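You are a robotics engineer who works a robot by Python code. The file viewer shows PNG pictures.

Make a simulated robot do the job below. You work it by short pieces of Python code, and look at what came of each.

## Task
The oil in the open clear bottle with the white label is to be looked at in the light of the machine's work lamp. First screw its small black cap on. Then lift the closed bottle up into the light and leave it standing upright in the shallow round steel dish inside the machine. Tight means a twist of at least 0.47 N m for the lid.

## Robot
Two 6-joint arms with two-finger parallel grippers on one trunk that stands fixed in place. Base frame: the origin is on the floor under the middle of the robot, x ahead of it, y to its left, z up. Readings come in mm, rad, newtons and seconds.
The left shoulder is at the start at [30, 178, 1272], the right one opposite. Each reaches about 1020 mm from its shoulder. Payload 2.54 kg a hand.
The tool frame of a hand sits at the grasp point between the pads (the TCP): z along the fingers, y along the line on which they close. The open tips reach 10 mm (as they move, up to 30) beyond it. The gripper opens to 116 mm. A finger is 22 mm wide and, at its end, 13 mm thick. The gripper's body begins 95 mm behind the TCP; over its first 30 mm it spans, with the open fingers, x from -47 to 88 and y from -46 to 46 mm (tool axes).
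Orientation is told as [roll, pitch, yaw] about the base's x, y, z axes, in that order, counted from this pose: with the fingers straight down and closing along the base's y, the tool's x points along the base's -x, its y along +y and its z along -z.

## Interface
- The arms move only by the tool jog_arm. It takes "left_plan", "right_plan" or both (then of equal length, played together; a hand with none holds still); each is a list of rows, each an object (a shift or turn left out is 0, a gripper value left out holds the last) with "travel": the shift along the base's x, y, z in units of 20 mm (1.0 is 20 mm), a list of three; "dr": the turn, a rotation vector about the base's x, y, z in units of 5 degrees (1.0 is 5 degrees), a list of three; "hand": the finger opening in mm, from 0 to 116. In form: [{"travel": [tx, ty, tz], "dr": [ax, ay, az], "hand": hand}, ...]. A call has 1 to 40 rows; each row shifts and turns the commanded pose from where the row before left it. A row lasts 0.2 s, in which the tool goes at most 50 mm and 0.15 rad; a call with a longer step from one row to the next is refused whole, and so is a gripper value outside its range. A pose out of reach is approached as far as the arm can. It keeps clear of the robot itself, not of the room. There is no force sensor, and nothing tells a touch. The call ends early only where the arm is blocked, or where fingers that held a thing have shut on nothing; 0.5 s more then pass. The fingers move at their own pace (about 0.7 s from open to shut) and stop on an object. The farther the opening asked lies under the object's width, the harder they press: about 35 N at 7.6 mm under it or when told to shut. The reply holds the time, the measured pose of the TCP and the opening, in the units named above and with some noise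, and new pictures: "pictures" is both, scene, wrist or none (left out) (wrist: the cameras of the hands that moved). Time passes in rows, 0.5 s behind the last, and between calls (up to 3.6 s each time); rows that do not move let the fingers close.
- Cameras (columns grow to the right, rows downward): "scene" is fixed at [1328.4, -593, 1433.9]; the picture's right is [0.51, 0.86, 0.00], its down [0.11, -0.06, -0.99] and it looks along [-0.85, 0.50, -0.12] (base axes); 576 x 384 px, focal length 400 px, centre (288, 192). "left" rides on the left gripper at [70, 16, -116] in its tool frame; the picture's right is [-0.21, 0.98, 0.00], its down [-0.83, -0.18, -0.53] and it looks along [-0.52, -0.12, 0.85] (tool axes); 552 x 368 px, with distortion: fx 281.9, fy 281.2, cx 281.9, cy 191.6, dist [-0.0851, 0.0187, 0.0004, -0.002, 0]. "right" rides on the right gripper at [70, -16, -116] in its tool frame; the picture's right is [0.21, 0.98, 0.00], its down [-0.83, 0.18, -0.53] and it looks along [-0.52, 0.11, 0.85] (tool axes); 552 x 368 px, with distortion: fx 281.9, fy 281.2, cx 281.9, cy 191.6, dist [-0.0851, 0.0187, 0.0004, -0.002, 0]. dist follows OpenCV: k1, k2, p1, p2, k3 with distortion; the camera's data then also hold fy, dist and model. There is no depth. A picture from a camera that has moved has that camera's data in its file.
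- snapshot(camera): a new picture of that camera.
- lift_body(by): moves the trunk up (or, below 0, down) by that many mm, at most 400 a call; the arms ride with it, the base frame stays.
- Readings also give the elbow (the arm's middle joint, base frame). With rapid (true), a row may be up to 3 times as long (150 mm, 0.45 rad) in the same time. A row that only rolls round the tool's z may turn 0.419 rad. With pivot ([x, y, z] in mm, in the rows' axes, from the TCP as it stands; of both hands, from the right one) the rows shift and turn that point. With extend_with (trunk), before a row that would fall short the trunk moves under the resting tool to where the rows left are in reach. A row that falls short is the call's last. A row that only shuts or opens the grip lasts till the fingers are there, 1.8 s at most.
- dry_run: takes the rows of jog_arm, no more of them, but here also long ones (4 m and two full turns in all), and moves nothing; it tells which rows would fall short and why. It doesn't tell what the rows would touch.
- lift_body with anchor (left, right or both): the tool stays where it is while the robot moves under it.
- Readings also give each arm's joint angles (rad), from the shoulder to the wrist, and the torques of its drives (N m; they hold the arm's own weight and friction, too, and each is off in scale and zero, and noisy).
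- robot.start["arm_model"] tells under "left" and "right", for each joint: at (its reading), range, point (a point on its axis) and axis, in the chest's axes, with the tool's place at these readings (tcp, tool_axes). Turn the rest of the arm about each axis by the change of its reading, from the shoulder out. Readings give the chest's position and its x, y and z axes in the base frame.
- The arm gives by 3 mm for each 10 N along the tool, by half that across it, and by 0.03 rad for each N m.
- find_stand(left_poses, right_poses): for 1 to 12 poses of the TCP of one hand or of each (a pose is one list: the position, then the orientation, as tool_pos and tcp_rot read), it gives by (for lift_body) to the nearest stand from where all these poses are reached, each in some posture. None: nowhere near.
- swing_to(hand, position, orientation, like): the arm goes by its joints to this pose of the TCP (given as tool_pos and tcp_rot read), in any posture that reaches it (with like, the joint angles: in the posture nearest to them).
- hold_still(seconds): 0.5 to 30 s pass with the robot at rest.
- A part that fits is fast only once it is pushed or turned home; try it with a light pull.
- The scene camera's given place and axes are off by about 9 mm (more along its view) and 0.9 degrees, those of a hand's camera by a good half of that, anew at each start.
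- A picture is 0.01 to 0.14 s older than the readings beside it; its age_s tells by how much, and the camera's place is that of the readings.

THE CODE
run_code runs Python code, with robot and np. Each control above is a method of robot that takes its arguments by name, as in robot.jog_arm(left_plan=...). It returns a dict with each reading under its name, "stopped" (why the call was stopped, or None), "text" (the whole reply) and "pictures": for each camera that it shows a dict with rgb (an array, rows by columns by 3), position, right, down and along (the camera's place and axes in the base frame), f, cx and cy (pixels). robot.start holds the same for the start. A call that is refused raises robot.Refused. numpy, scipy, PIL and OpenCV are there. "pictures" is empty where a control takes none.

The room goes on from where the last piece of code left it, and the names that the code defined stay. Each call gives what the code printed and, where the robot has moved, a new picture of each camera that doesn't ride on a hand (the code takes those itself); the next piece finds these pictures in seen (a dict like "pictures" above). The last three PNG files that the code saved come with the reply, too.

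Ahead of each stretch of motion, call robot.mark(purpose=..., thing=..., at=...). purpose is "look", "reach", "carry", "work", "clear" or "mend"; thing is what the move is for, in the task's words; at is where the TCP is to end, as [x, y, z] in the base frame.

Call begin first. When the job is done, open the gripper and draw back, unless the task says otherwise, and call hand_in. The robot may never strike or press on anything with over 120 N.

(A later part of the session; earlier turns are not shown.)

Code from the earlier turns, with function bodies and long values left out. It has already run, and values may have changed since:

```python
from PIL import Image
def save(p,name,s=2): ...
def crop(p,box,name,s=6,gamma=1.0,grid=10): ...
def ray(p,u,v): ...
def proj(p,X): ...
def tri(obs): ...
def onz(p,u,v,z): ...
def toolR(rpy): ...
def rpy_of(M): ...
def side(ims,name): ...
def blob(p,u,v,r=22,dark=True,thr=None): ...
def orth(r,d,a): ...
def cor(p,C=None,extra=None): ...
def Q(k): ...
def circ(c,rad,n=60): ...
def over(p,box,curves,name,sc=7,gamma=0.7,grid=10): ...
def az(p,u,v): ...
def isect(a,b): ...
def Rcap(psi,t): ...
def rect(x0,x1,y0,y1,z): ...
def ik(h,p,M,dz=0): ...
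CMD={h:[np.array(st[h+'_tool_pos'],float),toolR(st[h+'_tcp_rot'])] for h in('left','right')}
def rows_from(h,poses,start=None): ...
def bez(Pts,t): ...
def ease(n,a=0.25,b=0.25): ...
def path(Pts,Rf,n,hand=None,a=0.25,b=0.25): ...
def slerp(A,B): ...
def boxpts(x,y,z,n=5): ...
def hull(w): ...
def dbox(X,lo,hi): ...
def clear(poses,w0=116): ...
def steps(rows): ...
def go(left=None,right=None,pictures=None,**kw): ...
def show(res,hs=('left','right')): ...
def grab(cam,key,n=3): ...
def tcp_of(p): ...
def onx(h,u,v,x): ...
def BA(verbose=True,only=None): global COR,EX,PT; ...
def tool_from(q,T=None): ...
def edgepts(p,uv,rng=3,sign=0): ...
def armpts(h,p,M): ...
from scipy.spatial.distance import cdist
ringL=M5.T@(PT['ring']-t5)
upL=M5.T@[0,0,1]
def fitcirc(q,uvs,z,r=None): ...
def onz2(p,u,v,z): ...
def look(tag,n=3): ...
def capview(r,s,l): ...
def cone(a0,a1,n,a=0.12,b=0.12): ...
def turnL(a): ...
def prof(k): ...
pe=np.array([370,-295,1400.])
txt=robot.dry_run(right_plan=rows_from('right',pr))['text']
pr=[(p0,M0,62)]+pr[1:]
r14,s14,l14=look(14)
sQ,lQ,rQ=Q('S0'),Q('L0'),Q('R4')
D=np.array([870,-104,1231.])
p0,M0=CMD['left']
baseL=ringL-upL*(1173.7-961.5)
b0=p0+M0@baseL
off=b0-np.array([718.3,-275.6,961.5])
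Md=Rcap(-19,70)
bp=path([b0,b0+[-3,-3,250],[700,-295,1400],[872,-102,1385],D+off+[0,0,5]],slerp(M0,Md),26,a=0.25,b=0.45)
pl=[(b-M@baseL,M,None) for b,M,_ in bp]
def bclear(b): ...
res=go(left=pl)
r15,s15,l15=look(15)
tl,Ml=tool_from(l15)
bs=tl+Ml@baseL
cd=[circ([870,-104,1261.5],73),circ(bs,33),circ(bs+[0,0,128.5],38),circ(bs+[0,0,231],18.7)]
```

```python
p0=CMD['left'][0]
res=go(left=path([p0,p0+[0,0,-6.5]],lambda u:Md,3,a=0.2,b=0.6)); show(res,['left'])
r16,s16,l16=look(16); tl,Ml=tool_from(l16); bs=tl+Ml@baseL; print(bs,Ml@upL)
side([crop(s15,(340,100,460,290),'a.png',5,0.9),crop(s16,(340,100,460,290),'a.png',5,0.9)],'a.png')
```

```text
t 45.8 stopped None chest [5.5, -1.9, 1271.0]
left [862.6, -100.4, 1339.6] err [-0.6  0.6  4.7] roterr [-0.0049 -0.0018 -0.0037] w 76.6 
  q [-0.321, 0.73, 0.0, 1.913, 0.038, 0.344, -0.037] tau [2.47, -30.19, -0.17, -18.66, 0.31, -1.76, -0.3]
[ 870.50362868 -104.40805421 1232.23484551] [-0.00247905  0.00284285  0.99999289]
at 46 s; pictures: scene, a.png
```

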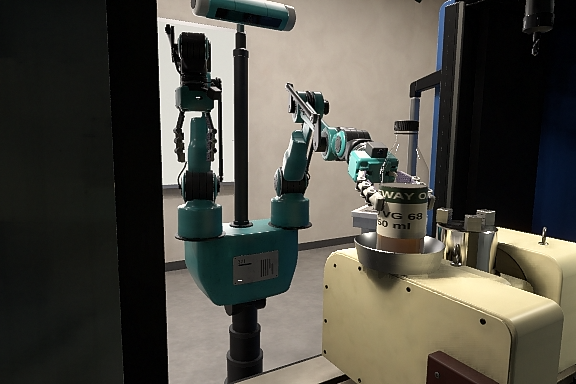

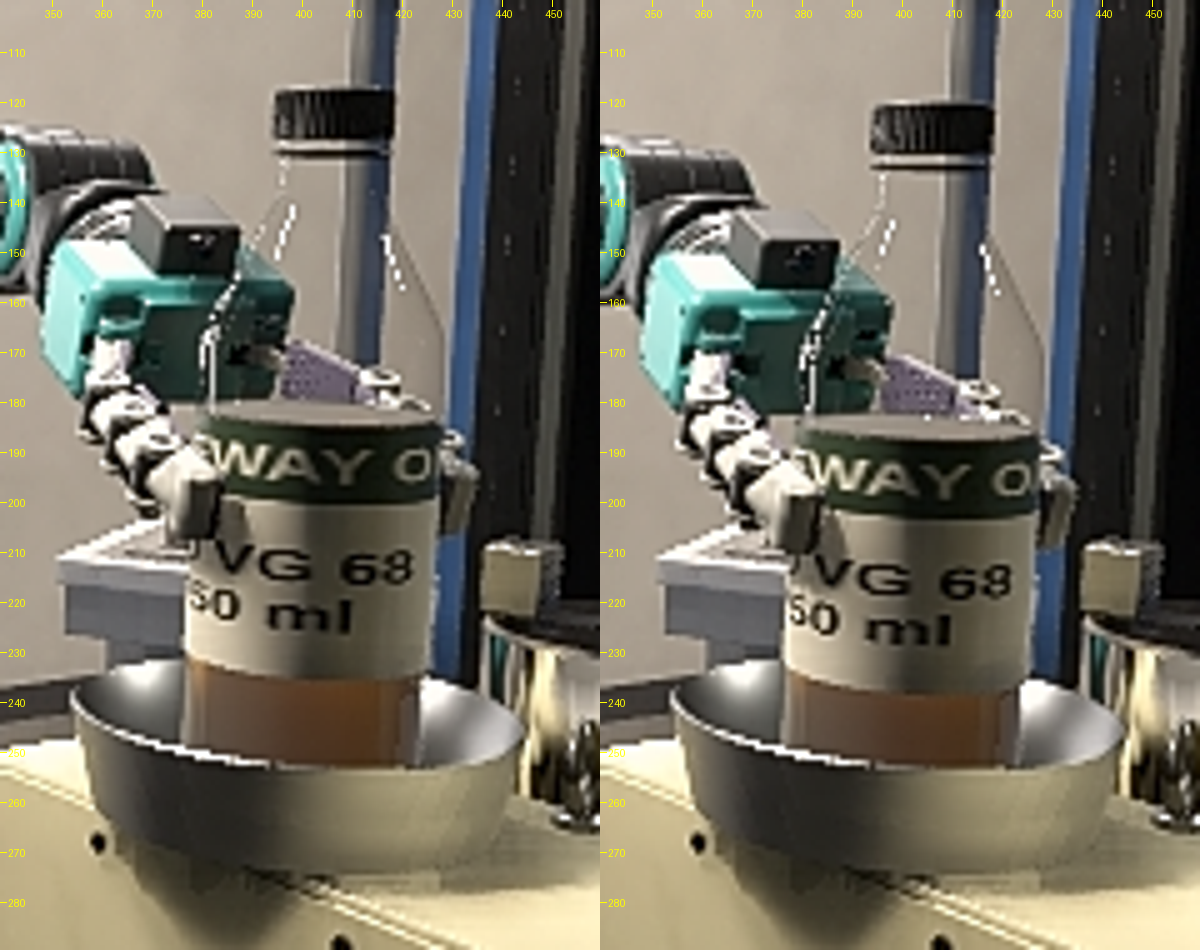

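```python
p0=CMD['left'][0]; u2=np.array([np.cos(np.radians(-19)),np.sin(np.radians(-19)),0]); pe=p0-u2*210+[0,0,40]
pl=[(p0,Md,116)]+path([p0,pe],lambda u:Md,10,a=0.45,b=0.3)
print(clear(pl),steps(rows_from('left',pl)))
txt=robot.dry_run(left_plan=rows_from('left',pl))['text']; assert 'every row' in txt,txt
robot.mark(purpose='clear',thing='closed bottle',at=[float(v) for v in pe])
res=go(left=pl); show(res)
r17,s17,l17=look(17)
side([crop(s16,(340,100,460,290),'a.png',5,0.9),crop(s17,(340,100,460,290),'a.png',5,0.9)],'a.png')
Image.fromarray(l17['rgb']).rotate(180).resize((1104,736),Image.LANCZOS).save('b.png')
```

```text
{'door': np.float64(328.5), 'block': np.float64(56.7), 'bottle': np.float64(193.2), 'table': np.float64(321.7), 'dish': np.float64(39.5)} (np.float64(34.2), np.float64(0.0))
t 49.0 stopped None chest [2.5, -0.3, 1270.3]
left [665.3, -32.9, 1380.1] err [ 0.6 -0.3  5.2] roterr [-0.003  -0.0035  0.0009] w 115.9 
  q [-0.314, 0.14, 0.0, 2.072, 0.056, 0.346, -0.056] tau [2.18, -18.01, -0.13, -16.77, 0.28, -1.27, -0.35]
right [367.7, -294.2, 1402.0] err [-2.3  0.8  2. ] roterr [0.002  0.0001 0.0032] w 62.2 
  q [0.332, -0.201, 0.0, 1.473, 0.002, 1.569, 2.751] tau [-1.14, -12.98, 0.12, -18.39, -0.04, -0.09, 0.17]
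at 49 s; pictures: scene, a.png, b.png
```

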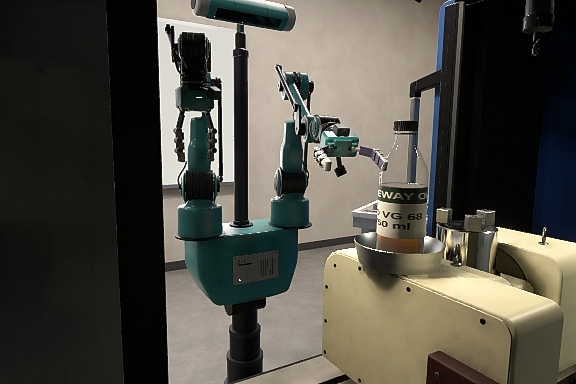

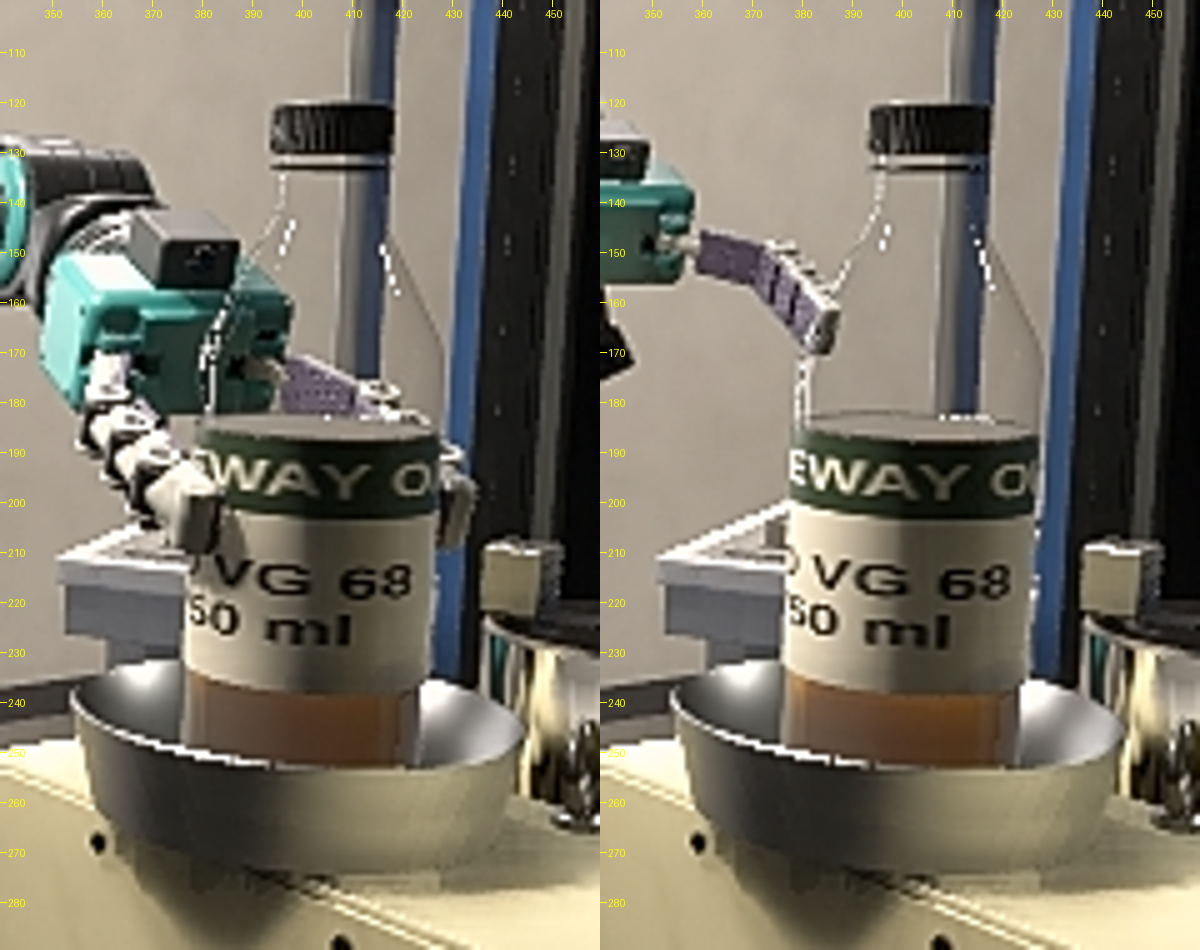

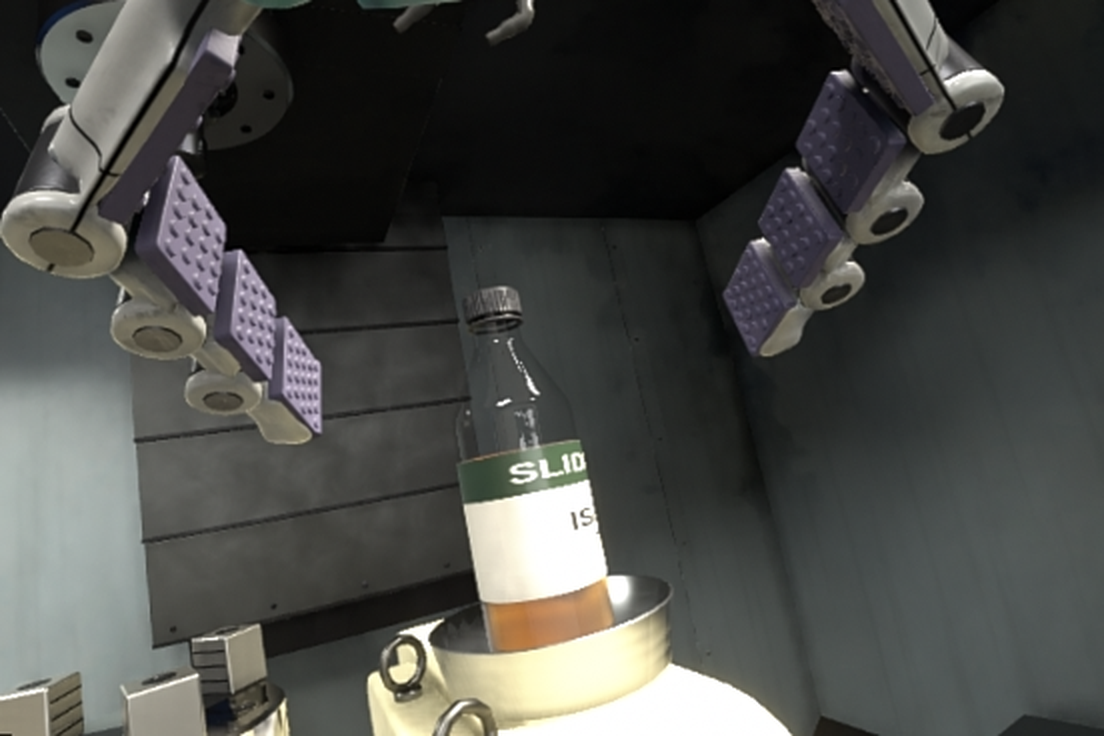

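Request:
hand_in()

```text
Handed in.
```

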